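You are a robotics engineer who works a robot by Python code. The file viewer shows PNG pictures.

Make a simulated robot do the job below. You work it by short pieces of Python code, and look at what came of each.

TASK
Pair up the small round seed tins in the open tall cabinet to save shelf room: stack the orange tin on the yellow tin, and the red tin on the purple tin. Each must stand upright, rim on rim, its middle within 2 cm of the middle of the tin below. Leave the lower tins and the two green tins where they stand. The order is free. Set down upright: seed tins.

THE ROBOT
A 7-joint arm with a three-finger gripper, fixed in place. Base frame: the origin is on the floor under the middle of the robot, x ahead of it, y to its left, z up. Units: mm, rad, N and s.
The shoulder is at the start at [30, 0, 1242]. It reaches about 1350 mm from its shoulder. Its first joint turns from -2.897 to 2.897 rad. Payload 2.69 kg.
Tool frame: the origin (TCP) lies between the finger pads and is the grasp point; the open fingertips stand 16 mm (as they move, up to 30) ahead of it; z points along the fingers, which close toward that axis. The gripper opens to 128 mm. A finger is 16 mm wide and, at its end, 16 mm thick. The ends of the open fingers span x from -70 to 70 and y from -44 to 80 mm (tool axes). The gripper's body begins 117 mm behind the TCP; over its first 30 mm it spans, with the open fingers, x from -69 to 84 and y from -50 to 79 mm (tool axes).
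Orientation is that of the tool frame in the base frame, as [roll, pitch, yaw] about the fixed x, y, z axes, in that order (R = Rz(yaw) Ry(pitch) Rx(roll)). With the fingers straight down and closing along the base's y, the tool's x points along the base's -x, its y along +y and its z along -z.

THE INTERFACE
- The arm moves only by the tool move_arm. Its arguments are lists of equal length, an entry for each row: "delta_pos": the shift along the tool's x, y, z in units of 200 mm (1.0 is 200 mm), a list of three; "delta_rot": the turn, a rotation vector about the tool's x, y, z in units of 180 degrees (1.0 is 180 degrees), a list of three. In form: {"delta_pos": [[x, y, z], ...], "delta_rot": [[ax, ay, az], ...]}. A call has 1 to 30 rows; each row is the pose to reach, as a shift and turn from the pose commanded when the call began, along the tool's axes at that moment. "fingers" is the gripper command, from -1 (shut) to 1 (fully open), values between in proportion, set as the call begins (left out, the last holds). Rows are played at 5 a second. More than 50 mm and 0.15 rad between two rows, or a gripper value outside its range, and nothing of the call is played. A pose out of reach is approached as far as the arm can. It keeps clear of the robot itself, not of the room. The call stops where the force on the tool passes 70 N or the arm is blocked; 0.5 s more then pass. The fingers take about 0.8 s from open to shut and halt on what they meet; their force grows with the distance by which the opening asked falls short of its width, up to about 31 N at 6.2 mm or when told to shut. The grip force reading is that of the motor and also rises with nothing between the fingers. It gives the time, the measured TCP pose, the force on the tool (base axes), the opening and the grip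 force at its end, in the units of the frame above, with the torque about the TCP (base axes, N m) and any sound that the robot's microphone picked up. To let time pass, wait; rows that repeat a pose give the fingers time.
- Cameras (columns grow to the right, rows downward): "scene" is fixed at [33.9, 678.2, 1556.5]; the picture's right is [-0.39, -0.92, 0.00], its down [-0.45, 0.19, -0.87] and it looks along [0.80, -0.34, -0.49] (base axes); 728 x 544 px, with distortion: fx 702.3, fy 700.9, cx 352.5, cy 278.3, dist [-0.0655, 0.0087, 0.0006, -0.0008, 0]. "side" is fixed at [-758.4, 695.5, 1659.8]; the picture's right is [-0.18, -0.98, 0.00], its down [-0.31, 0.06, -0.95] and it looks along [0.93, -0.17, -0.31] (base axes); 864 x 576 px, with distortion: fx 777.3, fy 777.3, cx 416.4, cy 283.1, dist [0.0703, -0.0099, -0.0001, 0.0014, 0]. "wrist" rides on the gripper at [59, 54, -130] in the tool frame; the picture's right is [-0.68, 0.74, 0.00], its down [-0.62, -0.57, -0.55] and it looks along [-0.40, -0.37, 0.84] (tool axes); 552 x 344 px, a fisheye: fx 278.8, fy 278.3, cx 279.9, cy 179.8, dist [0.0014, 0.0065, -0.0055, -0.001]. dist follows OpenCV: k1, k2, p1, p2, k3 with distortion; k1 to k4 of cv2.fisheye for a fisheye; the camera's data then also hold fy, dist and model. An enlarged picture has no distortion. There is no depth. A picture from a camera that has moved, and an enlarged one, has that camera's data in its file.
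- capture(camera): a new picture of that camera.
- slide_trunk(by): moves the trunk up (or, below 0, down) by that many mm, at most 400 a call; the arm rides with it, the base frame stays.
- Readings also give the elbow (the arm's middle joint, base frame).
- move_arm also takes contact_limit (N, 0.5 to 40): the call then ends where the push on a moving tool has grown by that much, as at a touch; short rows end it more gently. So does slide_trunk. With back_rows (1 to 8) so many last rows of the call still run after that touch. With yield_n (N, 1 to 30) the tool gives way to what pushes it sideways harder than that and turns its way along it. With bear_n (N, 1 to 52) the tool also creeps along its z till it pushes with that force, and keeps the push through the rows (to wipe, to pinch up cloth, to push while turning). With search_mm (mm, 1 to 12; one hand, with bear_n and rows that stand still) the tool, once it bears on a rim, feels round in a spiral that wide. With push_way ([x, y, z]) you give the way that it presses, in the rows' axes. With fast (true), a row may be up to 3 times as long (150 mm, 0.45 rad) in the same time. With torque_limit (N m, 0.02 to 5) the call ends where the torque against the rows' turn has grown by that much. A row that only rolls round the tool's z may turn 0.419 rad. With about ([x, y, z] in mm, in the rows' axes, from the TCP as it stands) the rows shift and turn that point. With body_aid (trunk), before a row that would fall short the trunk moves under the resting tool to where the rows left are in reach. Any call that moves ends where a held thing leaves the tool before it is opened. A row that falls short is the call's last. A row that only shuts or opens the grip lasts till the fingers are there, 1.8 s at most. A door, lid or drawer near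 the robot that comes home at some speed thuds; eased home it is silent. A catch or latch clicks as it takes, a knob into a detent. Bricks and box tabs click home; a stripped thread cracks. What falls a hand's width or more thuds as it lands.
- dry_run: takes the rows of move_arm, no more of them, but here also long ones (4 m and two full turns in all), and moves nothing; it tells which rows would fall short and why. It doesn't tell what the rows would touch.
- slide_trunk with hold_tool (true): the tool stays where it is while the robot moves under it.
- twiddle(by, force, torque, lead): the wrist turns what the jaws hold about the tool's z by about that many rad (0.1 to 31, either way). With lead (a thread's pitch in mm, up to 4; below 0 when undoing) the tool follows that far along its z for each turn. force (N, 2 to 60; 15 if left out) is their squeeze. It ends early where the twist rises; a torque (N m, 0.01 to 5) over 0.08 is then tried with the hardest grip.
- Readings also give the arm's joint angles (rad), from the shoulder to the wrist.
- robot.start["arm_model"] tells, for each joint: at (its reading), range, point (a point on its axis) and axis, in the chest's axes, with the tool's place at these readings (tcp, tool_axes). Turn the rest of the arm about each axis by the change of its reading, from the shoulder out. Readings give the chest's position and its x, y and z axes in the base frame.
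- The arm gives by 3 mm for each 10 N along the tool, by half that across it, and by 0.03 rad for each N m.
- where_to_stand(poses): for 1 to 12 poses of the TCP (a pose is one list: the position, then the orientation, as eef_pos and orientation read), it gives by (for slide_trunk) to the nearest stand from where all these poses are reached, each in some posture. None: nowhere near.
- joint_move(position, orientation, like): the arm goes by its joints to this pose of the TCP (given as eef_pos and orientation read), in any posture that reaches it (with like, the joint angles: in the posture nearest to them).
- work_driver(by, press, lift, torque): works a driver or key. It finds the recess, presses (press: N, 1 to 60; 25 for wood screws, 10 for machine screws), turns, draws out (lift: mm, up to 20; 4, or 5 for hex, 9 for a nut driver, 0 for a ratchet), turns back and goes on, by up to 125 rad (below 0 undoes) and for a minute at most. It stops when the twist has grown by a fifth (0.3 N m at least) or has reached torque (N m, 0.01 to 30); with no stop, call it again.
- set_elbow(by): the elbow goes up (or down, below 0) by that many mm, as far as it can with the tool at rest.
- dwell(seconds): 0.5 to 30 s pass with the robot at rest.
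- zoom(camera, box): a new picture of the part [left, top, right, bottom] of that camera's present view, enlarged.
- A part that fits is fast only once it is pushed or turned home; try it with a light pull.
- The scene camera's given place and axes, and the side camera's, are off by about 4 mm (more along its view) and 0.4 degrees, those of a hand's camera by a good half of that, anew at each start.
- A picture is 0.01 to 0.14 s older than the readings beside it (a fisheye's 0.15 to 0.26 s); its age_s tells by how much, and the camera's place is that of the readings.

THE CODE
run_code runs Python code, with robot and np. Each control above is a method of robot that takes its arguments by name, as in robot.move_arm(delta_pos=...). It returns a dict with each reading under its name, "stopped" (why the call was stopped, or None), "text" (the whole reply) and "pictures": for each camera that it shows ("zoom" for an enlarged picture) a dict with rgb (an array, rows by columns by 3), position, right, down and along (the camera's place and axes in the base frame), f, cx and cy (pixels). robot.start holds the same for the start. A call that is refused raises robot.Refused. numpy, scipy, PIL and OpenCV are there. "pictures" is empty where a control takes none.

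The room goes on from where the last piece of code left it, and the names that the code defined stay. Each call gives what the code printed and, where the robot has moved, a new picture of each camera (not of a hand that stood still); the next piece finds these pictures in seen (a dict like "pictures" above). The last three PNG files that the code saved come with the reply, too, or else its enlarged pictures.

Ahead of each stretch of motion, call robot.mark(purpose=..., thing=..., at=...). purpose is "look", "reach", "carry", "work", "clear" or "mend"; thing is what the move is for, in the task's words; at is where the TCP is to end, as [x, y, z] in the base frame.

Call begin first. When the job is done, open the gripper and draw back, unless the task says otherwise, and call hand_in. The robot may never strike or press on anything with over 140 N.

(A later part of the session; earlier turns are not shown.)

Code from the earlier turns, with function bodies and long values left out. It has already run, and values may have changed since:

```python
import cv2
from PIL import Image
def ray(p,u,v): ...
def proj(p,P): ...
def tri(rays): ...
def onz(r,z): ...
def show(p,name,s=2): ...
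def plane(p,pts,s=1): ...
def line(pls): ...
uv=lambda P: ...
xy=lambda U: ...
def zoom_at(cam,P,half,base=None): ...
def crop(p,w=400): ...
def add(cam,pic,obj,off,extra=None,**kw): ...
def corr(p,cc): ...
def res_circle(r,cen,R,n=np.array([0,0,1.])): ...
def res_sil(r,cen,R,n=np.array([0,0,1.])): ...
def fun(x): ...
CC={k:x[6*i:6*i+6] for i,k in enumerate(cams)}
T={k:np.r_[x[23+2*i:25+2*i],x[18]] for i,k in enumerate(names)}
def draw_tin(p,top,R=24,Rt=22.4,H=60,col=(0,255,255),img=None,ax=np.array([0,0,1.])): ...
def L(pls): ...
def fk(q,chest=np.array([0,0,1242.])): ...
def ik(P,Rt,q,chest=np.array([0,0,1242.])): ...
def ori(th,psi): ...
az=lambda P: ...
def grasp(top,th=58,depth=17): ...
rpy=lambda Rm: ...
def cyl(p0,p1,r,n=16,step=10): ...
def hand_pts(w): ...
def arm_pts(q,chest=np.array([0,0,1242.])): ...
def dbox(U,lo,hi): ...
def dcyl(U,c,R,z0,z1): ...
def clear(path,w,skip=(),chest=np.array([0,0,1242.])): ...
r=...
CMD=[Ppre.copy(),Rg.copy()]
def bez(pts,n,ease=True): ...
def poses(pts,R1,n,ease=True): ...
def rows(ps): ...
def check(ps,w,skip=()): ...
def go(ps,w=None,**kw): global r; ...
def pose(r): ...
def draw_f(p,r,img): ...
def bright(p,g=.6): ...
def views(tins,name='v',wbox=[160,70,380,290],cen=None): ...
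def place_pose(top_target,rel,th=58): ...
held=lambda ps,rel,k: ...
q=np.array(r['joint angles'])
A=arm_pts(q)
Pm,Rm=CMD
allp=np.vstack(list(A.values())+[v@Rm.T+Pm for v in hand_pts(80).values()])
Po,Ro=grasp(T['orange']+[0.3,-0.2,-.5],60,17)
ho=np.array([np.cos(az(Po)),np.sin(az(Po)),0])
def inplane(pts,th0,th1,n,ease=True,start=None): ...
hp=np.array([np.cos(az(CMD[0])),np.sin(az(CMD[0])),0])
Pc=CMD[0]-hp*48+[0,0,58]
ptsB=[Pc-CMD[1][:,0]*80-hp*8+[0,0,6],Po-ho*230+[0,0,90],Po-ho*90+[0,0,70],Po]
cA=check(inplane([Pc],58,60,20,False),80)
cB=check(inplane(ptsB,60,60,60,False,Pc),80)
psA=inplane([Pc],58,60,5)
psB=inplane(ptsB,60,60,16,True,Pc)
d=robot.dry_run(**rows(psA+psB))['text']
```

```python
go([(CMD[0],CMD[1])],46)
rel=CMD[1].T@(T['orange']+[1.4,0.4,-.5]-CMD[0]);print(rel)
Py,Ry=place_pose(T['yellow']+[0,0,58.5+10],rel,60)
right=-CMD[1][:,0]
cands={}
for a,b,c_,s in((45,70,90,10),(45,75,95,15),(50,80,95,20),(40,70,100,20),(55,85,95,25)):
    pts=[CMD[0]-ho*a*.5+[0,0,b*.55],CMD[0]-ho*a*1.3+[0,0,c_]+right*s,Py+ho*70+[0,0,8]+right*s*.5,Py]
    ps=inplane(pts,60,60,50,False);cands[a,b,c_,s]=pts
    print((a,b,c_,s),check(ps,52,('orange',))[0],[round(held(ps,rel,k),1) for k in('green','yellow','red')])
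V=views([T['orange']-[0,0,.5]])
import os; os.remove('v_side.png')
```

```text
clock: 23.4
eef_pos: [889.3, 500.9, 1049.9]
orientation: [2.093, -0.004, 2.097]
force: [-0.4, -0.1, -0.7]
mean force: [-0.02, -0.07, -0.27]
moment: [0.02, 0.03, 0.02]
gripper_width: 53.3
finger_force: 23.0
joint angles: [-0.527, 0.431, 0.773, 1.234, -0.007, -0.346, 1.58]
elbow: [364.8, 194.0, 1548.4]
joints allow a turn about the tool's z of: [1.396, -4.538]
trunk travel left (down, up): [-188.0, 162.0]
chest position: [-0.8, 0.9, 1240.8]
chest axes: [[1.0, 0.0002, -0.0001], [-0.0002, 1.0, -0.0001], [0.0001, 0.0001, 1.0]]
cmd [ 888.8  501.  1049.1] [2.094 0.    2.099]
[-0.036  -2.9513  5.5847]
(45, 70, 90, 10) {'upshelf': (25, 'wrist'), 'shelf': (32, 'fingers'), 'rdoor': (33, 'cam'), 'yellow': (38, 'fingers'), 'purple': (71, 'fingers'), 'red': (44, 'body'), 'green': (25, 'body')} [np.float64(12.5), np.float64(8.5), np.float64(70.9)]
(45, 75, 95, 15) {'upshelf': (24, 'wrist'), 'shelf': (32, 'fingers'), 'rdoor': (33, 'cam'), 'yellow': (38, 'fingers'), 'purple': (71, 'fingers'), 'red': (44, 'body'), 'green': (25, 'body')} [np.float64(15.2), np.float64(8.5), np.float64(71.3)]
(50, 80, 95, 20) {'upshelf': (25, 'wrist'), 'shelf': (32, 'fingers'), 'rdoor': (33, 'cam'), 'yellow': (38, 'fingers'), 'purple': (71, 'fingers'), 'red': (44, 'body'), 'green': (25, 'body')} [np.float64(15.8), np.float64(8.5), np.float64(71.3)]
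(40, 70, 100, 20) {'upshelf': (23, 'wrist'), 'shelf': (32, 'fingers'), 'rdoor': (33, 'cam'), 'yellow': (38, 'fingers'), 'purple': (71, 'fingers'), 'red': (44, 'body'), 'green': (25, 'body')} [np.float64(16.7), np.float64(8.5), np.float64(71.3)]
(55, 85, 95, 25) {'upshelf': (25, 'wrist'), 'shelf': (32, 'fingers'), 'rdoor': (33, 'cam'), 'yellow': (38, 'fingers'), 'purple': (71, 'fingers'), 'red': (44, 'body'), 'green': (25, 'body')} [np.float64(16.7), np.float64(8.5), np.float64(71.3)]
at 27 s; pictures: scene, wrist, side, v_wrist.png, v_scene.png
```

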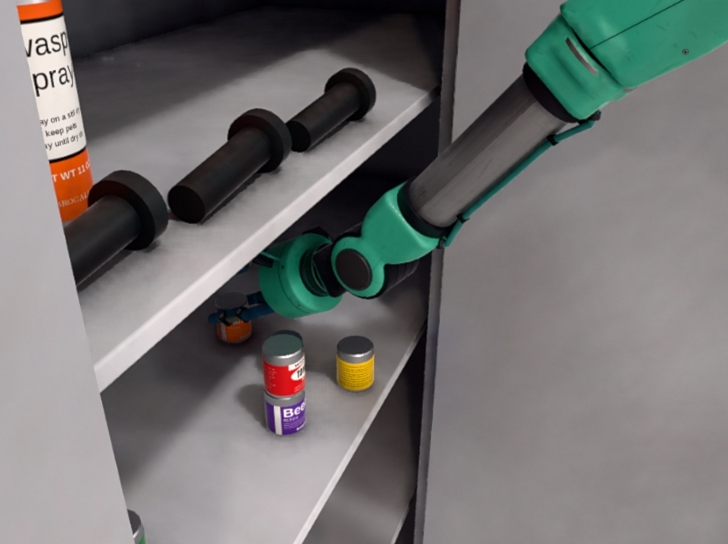

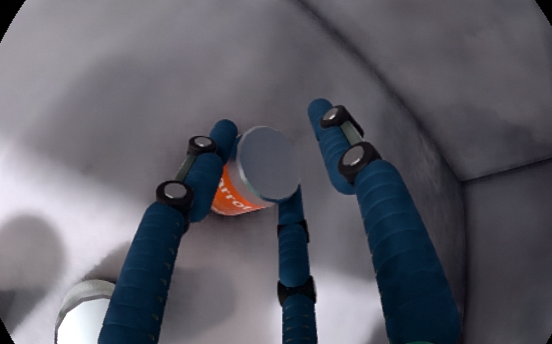

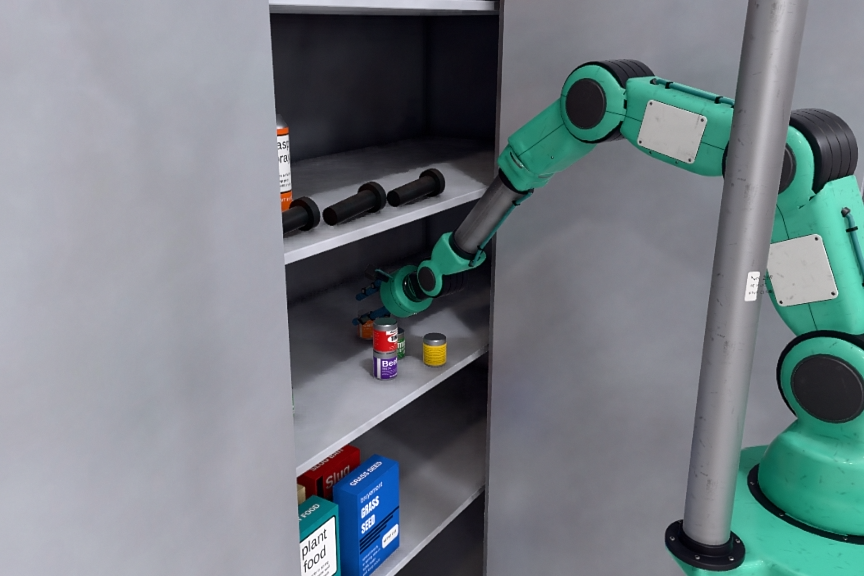

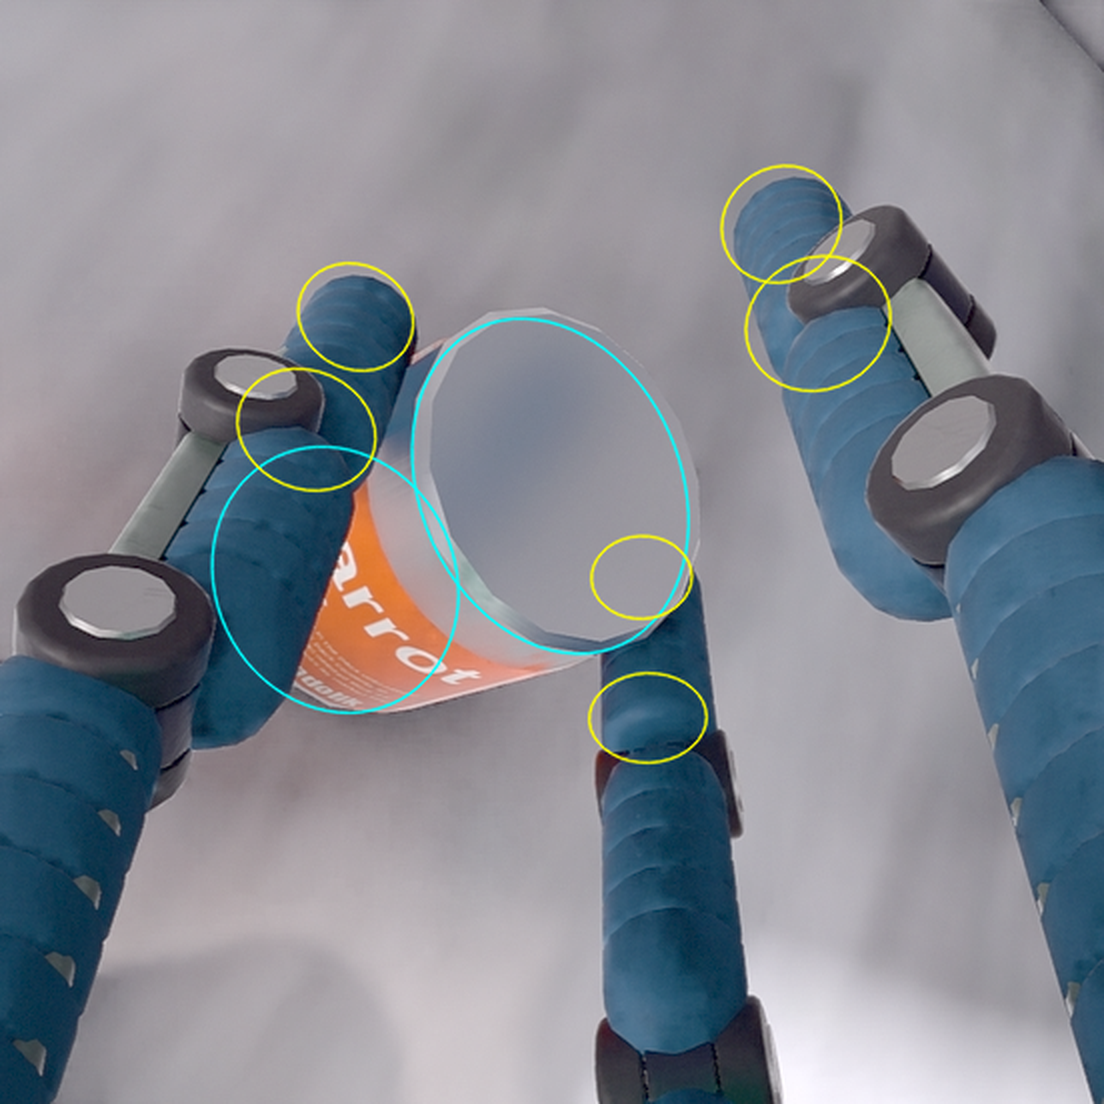

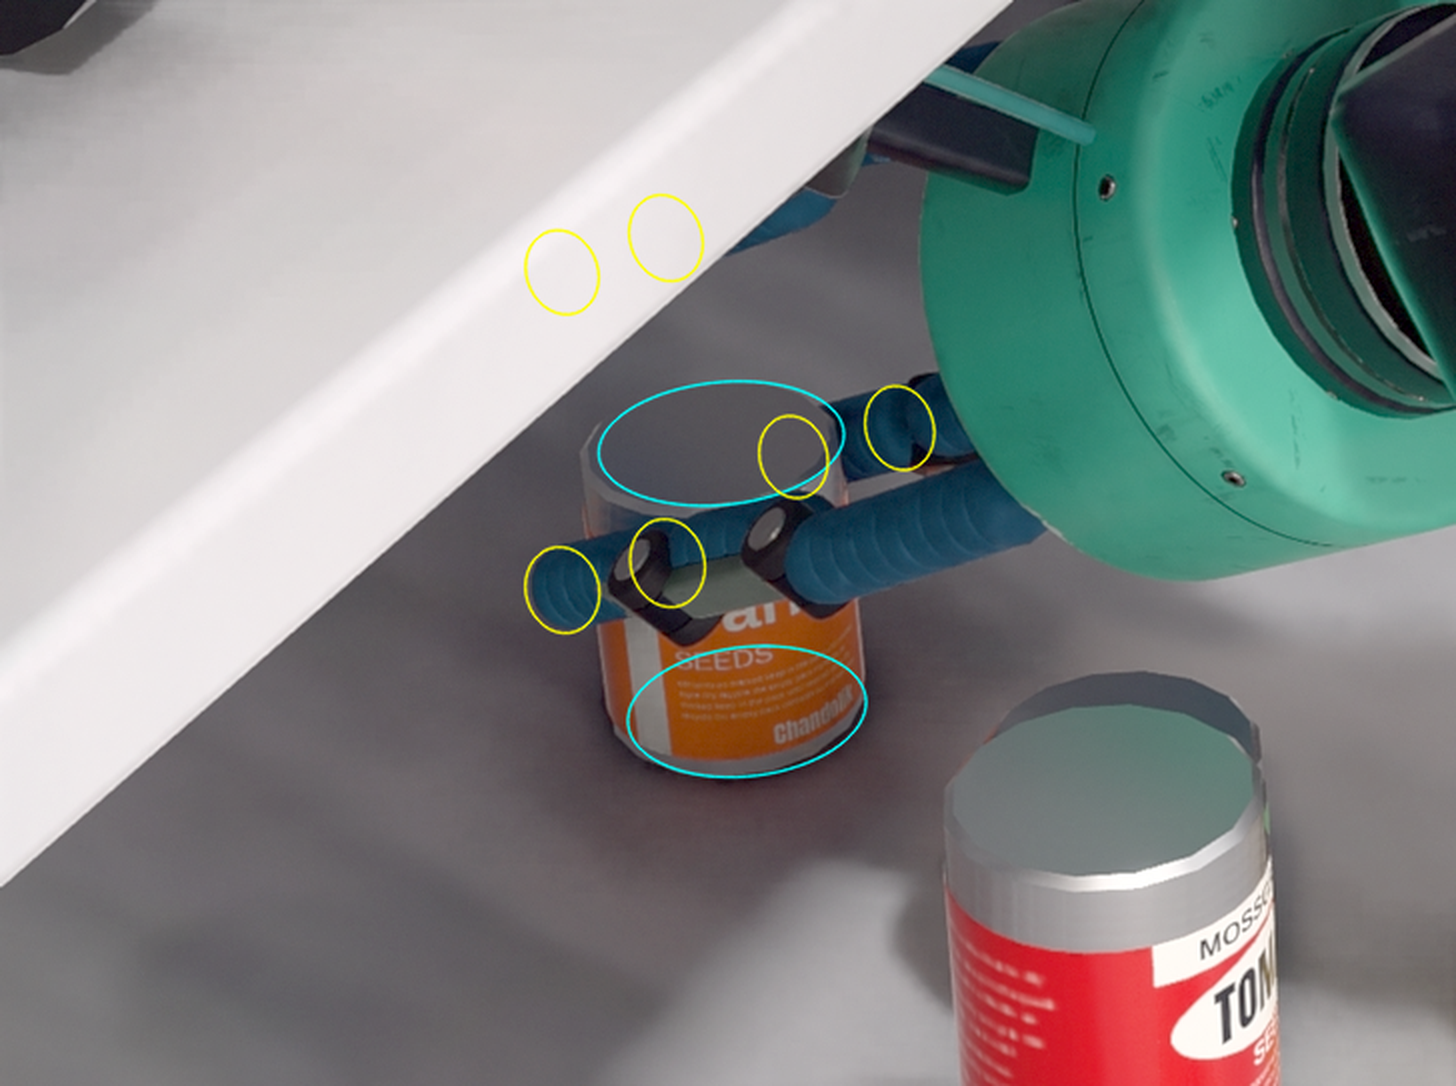

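```python
rel=CMD[1].T@(T['orange']+[1.6,1.3,-.5]-CMD[0])
Py,Ry=place_pose(T['yellow']+[0,0,58.5+10],rel,60)
a,b,c_,s=45,75,97,15
pts=[CMD[0]-ho*a*.4+[0,0,b*.55],CMD[0]-ho*a*1.4+[0,0,c_]+right*s,Py+ho*60+[0,0,12]+right*s*.5,Py]
ps=inplane(pts,60,60,16)
cl=check(ps,52,('orange',))[0];d=robot.dry_run(**rows(ps))['text'];print(cl,held(ps,rel,'green'),d)
if cl['upshelf'][0]>=20 and d.startswith('every'):
    robot.mark(purpose='carry',thing='orange tin',at=[float(v) for v in Py-[0,0,10]])
    go(ps)
    V=views([T['yellow']+[0,0,68.5],T['yellow']],cen=T['yellow']+[0,0,10])
```

```text
{'upshelf': (23, 'wrist'), 'shelf': (30, 'fingers'), 'rdoor': (33, 'cam'), 'yellow': (38, 'fingers'), 'purple': (72, 'fingers'), 'red': (43, 'body'), 'green': (23, 'body')} 17.214185134019576 every row is in reach
clock: 32.6
eef_pos: [714.9, 383.5, 1118.8]
orientation: [2.095, 0.003, 2.081]
force: [-1.2, 0.5, 0.7]
moment: [0.01, 0.02, -0.02]
gripper_width: 53.3
finger_force: 22.8
joint angles: [-0.51, -0.035, 0.897, 1.707, 0.002, -0.473, 1.567]
elbow: [229.6, 112.0, 1663.2]
joints allow a turn about the tool's z of: [1.396, -4.538]
trunk travel left (down, up): [-188.0, 162.0]
chest position: [-1.0, 0.7, 1240.8]
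chest axes: [[1.0, 0.0002, 0.0], [-0.0002, 1.0, 0.0], [0.0, 0.0, 1.0]]
cmd [ 715.   383.5 1118.1] [2.094 0.    2.081]
at 35 s; pictures: scene, wrist, side, v_wrist.png, v_scene.png, v_side.png
```

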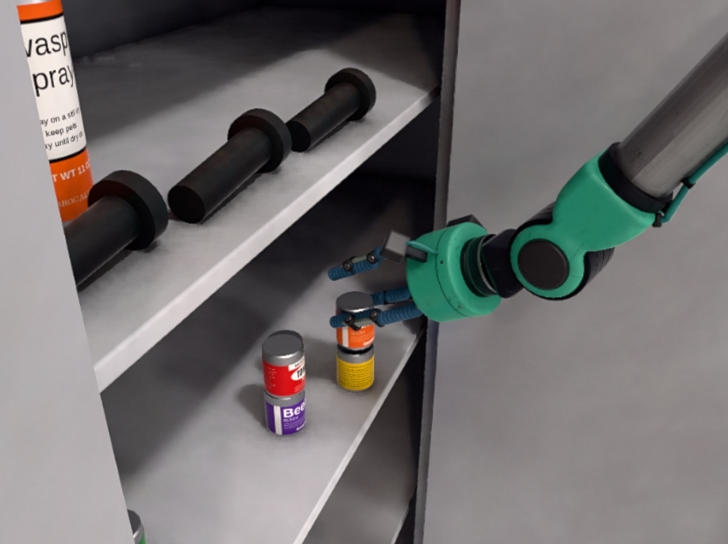

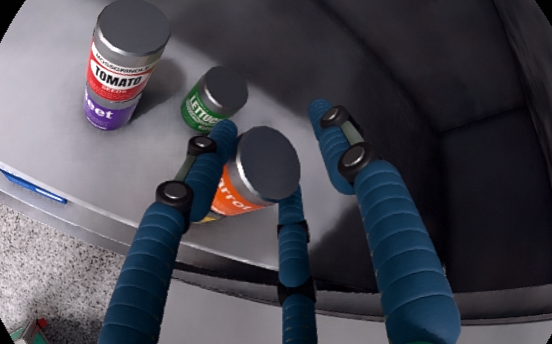

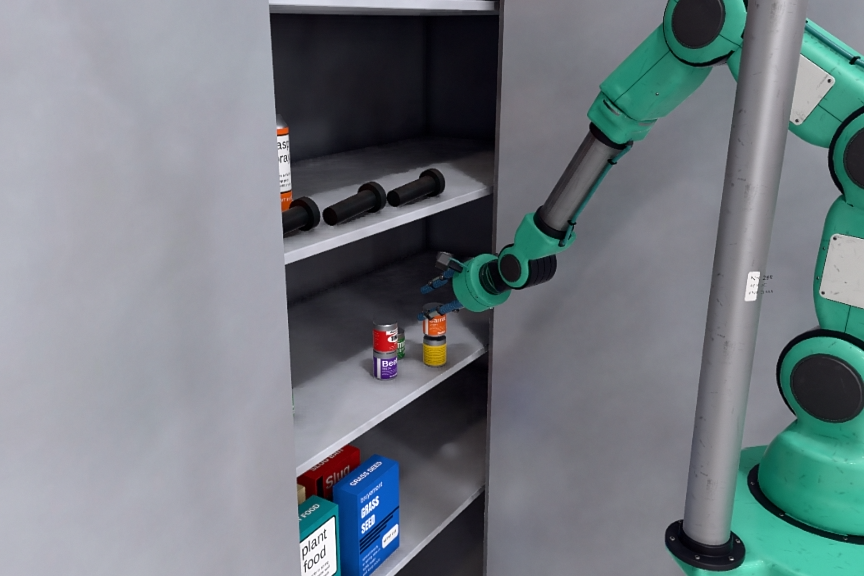

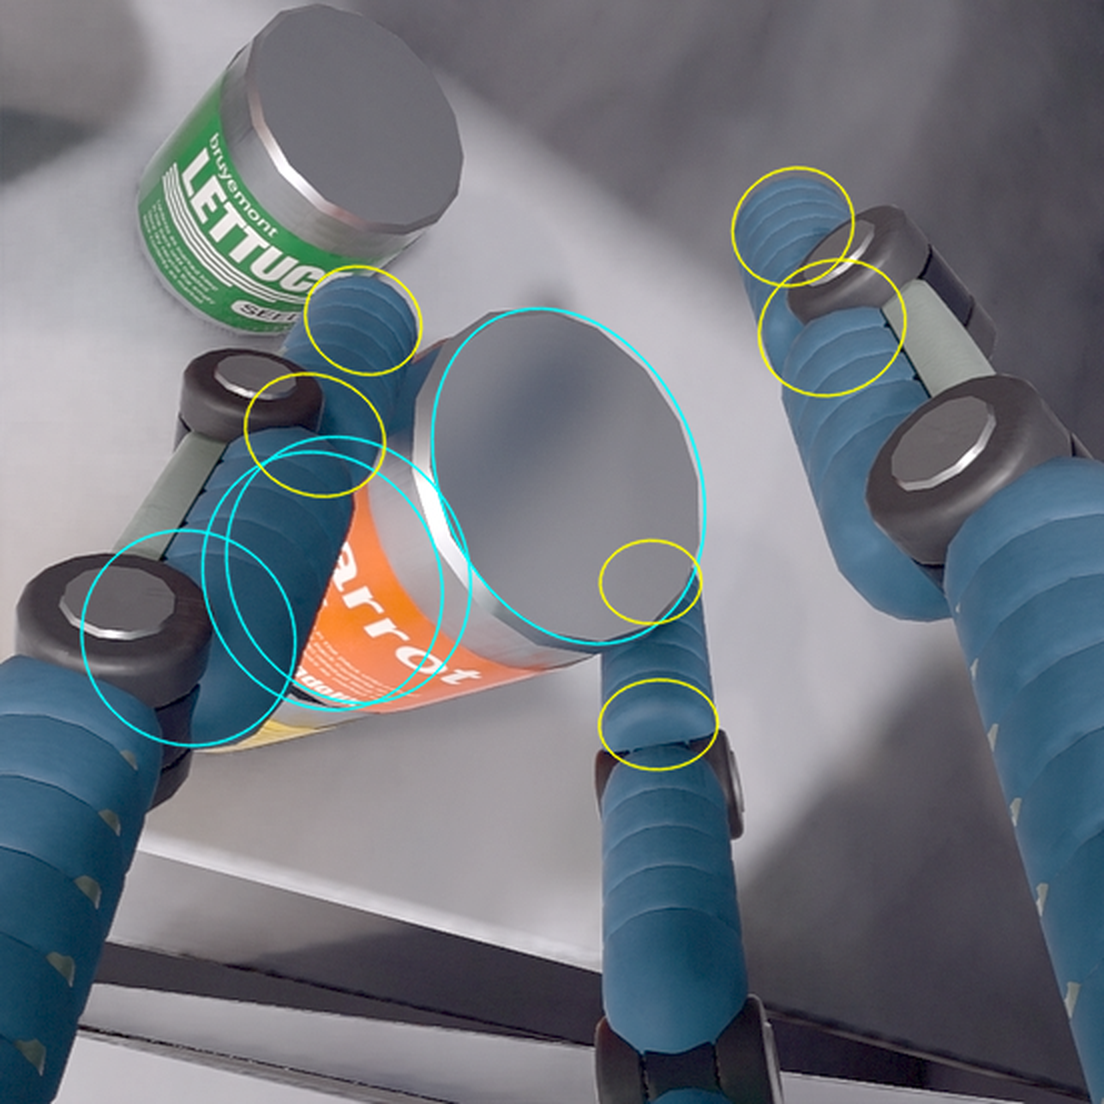

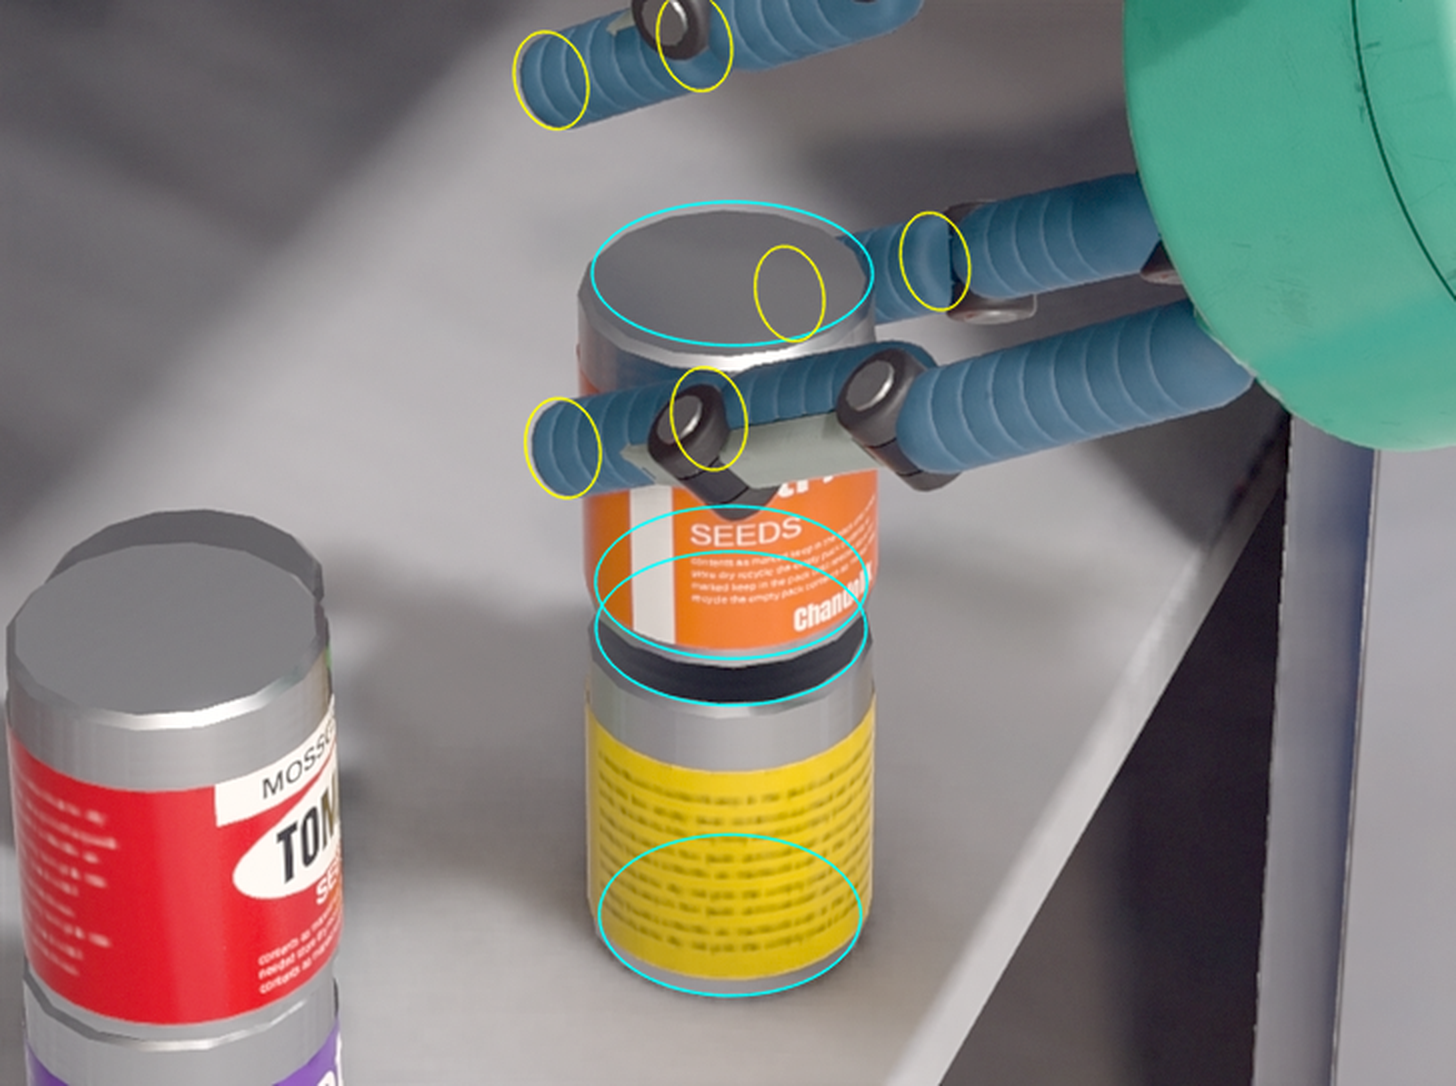

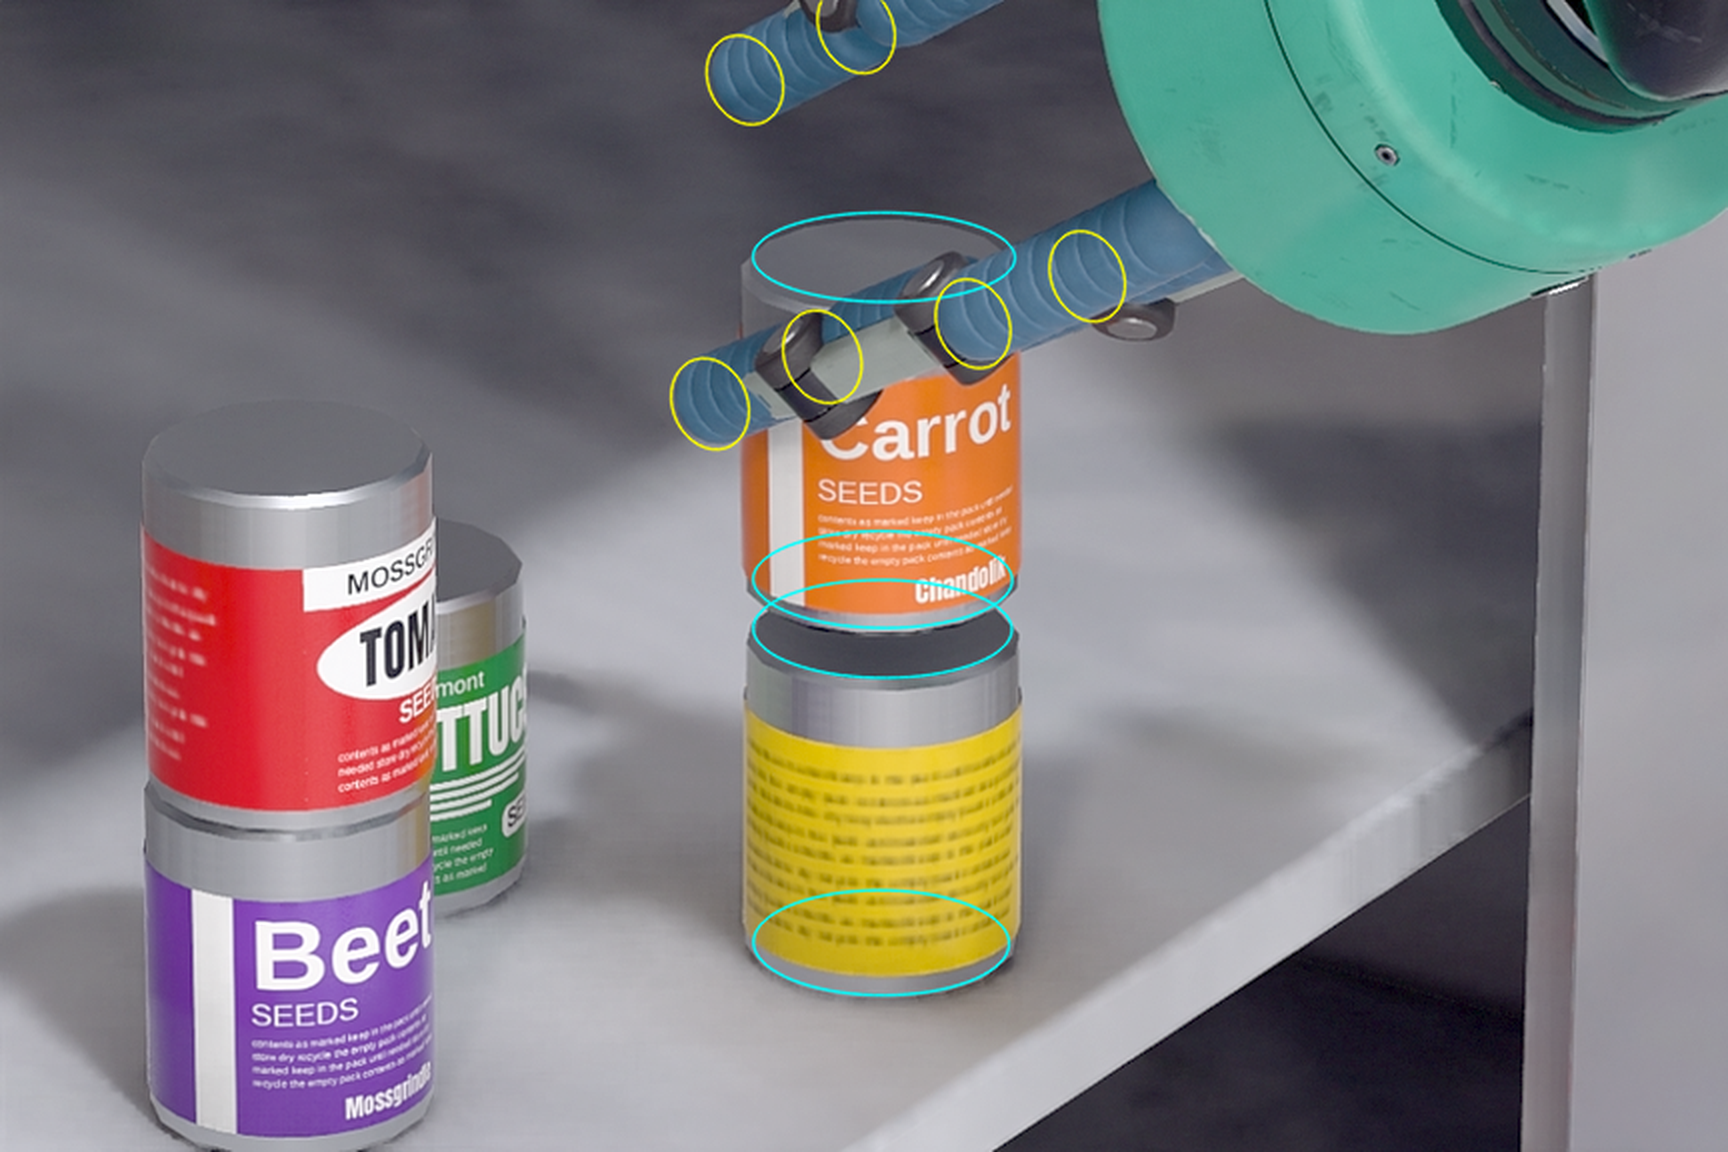

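```python
c0=CMD[0].copy()
ps=[(c0+np.array([0,0,-d]),CMD[1]) for d in (3,6,8,9.2,10.2,11.2)]
go(ps,contact_limit=2.0)
if r['eef_pos'][2]<1111.5 and (r['stopped'] or r['force'][2]>1):
    if r['stopped']: CMD[0]=c0+[0,0,-10]
    robot.mark(purpose='clear',thing='orange tin',at=[float(v) for v in CMD[0]-CMD[1][:,2]*170])
    go([(CMD[0],CMD[1])],84)
V=views([T['yellow']+[0,0,58.5],T['yellow']],cen=T['yellow']+[0,0,10])
os.remove('v_wrist.png')
```

```text
clock: 38.4
eef_pos: [714.4, 384.9, 1108.7]
orientation: [2.095, 0.003, 2.081]
force: [0.4, -0.6, 0.5]
moment: [0.0, 0.0, 0.02]
gripper_width: 52.7
finger_force: 21.7
joint angles: [-0.511, -0.023, 0.904, 1.7, 0.002, -0.487, 1.567]
elbow: [235.3, 114.5, 1658.9]
joints allow a turn about the tool's z of: [1.396, -4.538]
trunk travel left (down, up): [-188.0, 162.0]
chest position: [-0.9, 0.8, 1240.8]
chest axes: [[1.0, 0.0002, -0.0001], [-0.0002, 1.0, -0.0001], [0.0001, 0.0001, 1.0]]
stopped in row 6: the force on the tool changed by as much as was asked; the commanded pose now lies on the row's line, as far along as the tool got
cmd [ 715.   383.5 1106.9] [2.094 0.    2.081]
clock: 39.5
eef_pos: [714.4, 385.0, 1108.8]
orientation: [2.095, 0.003, 2.081]
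force: [-0.7, -0.2, -0.6]
mean force: [-0.1, -0.2, -0.01]
moment: [0.06, 0.04, -0.02]
gripper_width: 84.1
finger_force: 0.1
joint angles: [-0.511, -0.023, 0.904, 1.7, 0.003, -0.487, 1.567]
elbow: [235.3, 114.5, 1658.9]
joints allow a turn about the tool's z of: [1.396, -4.538]
trunk travel left (down, up): [-188.0, 162.0]
chest position: [-0.9, 0.8, 1240.8]
chest axes: [[1.0, 0.0002, -0.0001], [-0.0002, 1.0, -0.0001], [0.0001, 0.0001, 1.0]]
cmd [ 715.   383.5 1108.1] [2.094 0.    2.081]
at 40 s; pictures: scene, wrist, side, v_scene.png, v_side.png
```

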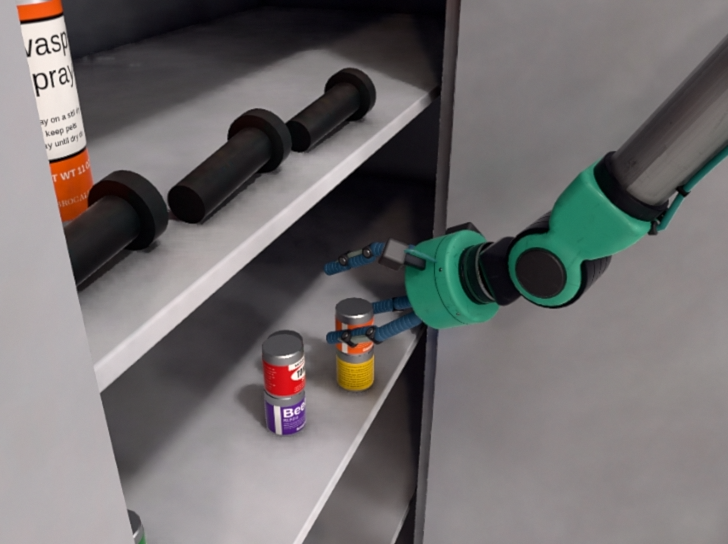

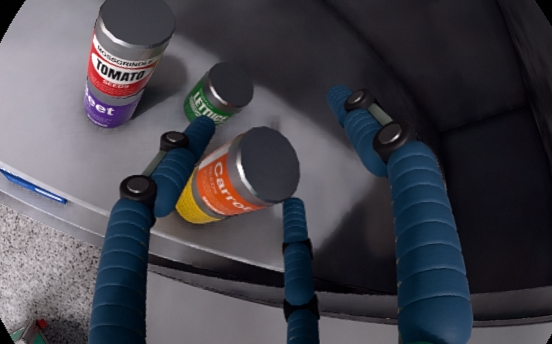

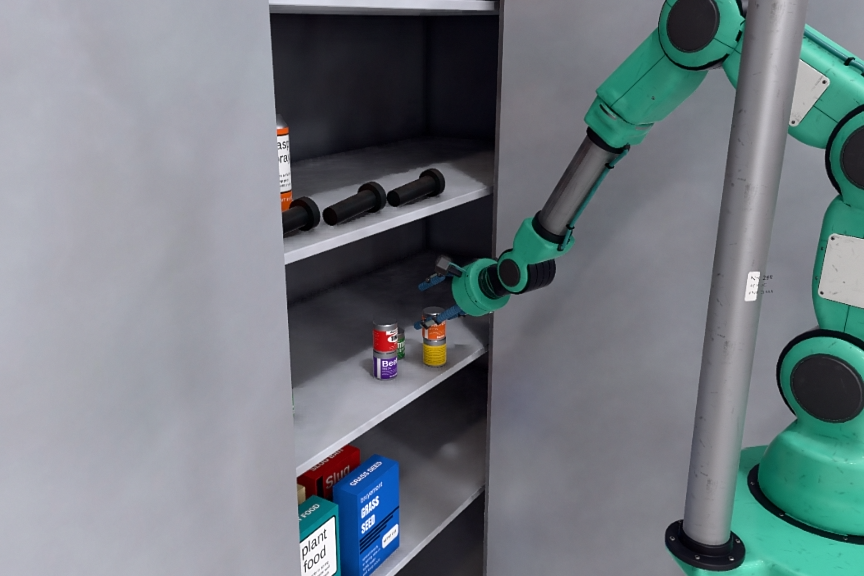

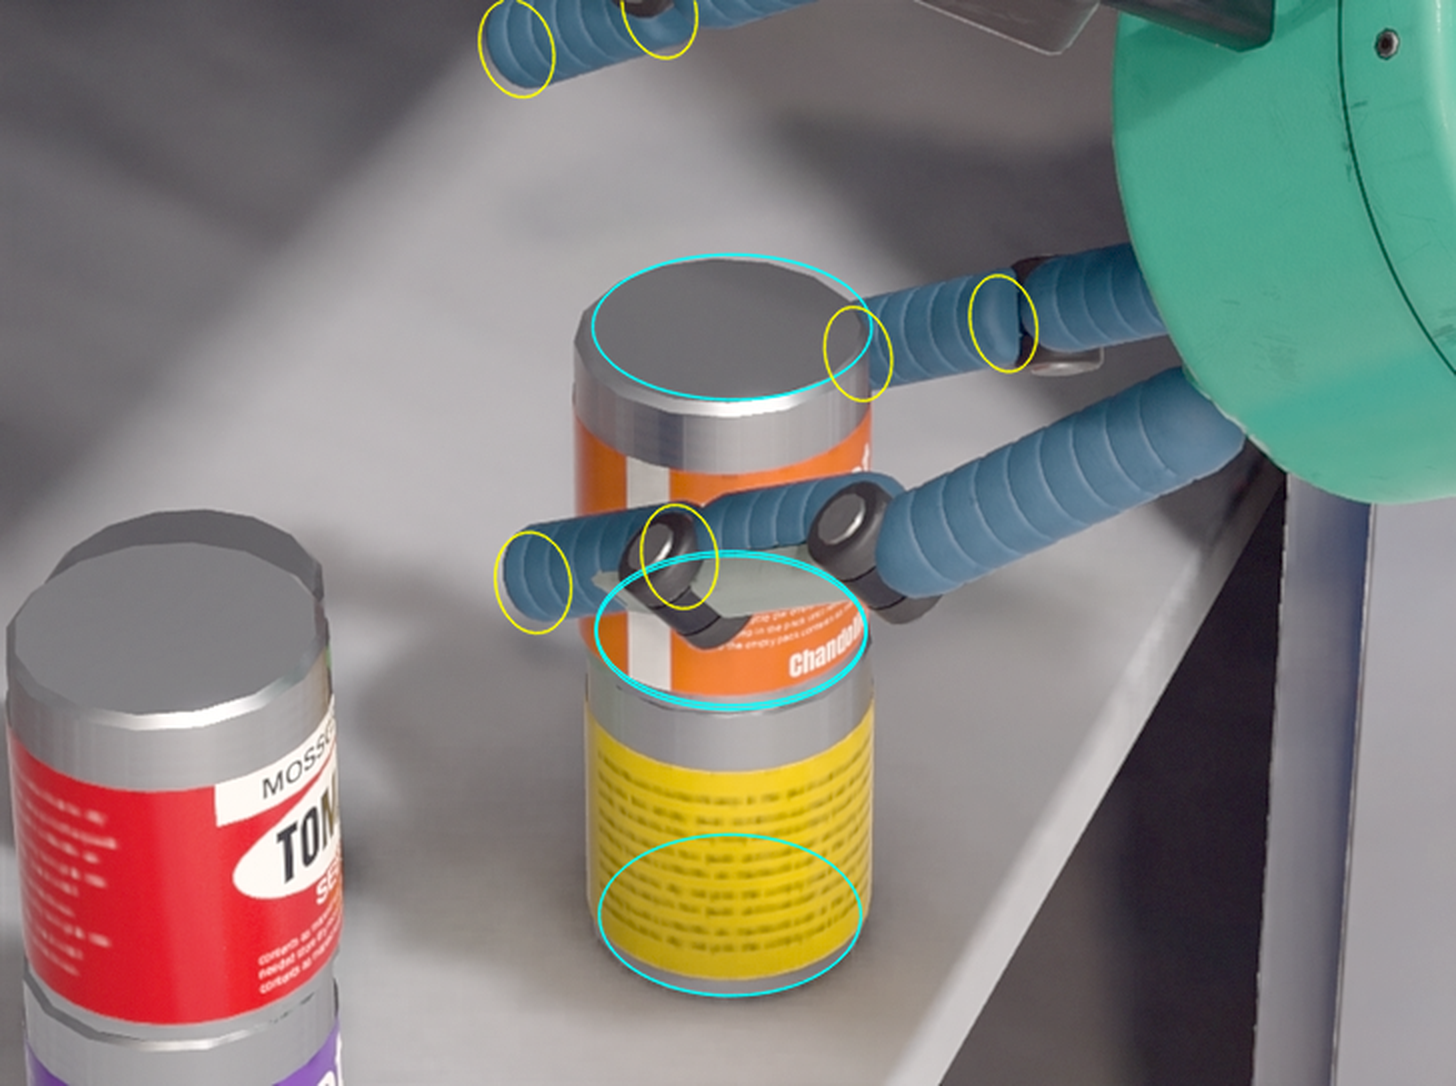

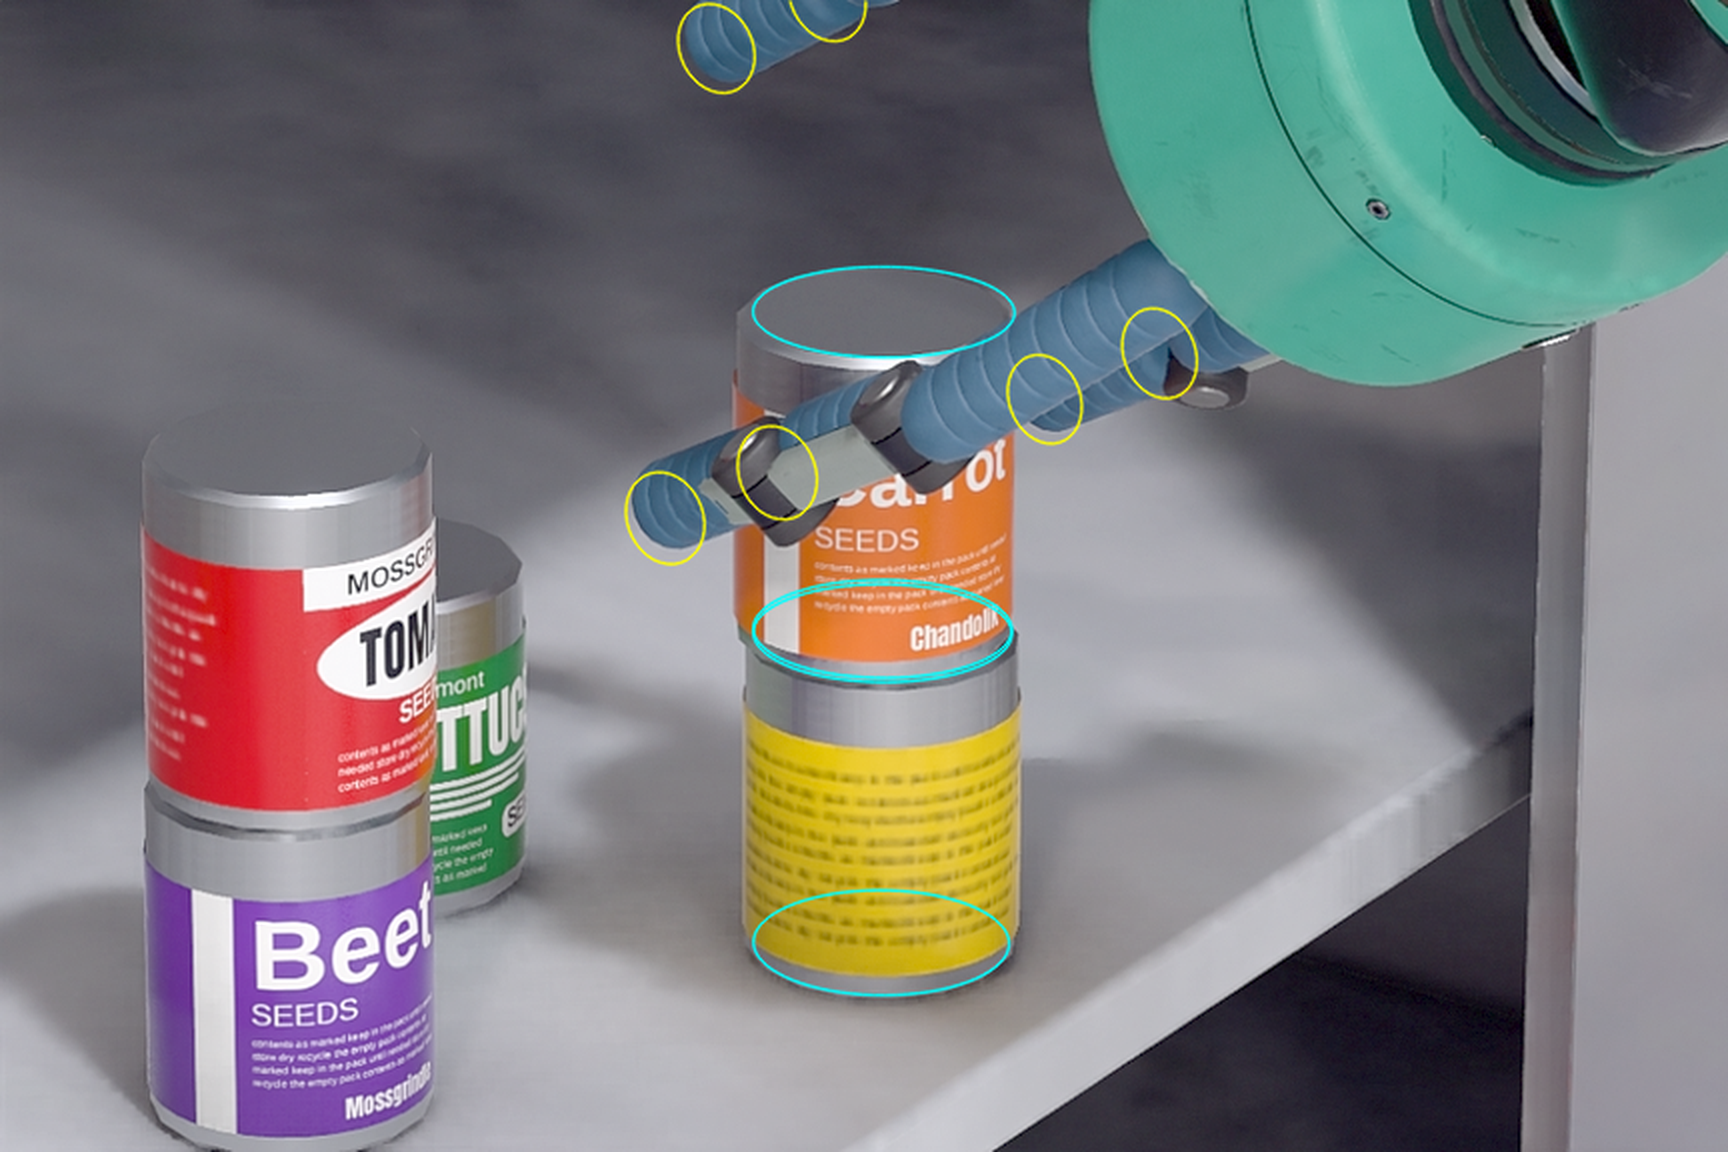

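```python
T['orange']=T['yellow']+[0,1.3,58.5]
Pe=CMD[0]-CMD[1][:,2]*170
ps=poses([Pe],CMD[1],8)
cl=check(ps,128)[0];d=robot.dry_run(**rows(ps))['text'];print(cl,d)
if min(v[0] for v in cl.values())>=14 and d.startswith('every'):
    robot.mark(purpose='clear',thing='orange tin',at=[float(v) for v in Pe])
    go(ps,128)
    V=views([T[k] for k in('orange','yellow','red','purple','green')],wbox=[170,30,370,230],cen=(T['yellow']+T['purple'])/2)
```

```text
{'upshelf': (74, 'cam'), 'shelf': (80, 'fingers'), 'rdoor': (53, 'fingers'), 'orange': (31, 'fingers'), 'yellow': (41, 'fingers'), 'purple': (42, 'fingers'), 'red': (31, 'fingers'), 'green': (76, 'fingers')} every row is in reach
clock: 41.6
eef_pos: [586.0, 309.4, 1195.3]
orientation: [2.095, 0.003, 2.081]
force: [-0.1, 0.0, 0.0]
moment: [0.01, -0.03, -0.03]
gripper_width: 127.5
finger_force: 0.1
joint angles: [-0.51, -0.386, 0.852, 2.053, 0.0, -0.422, 1.569]
elbow: [82.7, 32.0, 1725.2]
joints allow a turn about the tool's z of: [1.396, -4.538]
trunk travel left (down, up): [-188.0, 162.0]
chest position: [-0.9, 0.9, 1240.8]
chest axes: [[1.0, 0.0002, -0.0001], [-0.0002, 1.0, -0.0001], [0.0001, 0.0001, 1.0]]
cmd [ 586.6  311.6 1193.1] [ 2.094 -0.     2.081]
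at 42 s; pictures: scene, wrist, side, v_wrist.png, v_scene.png, v_side.png
```

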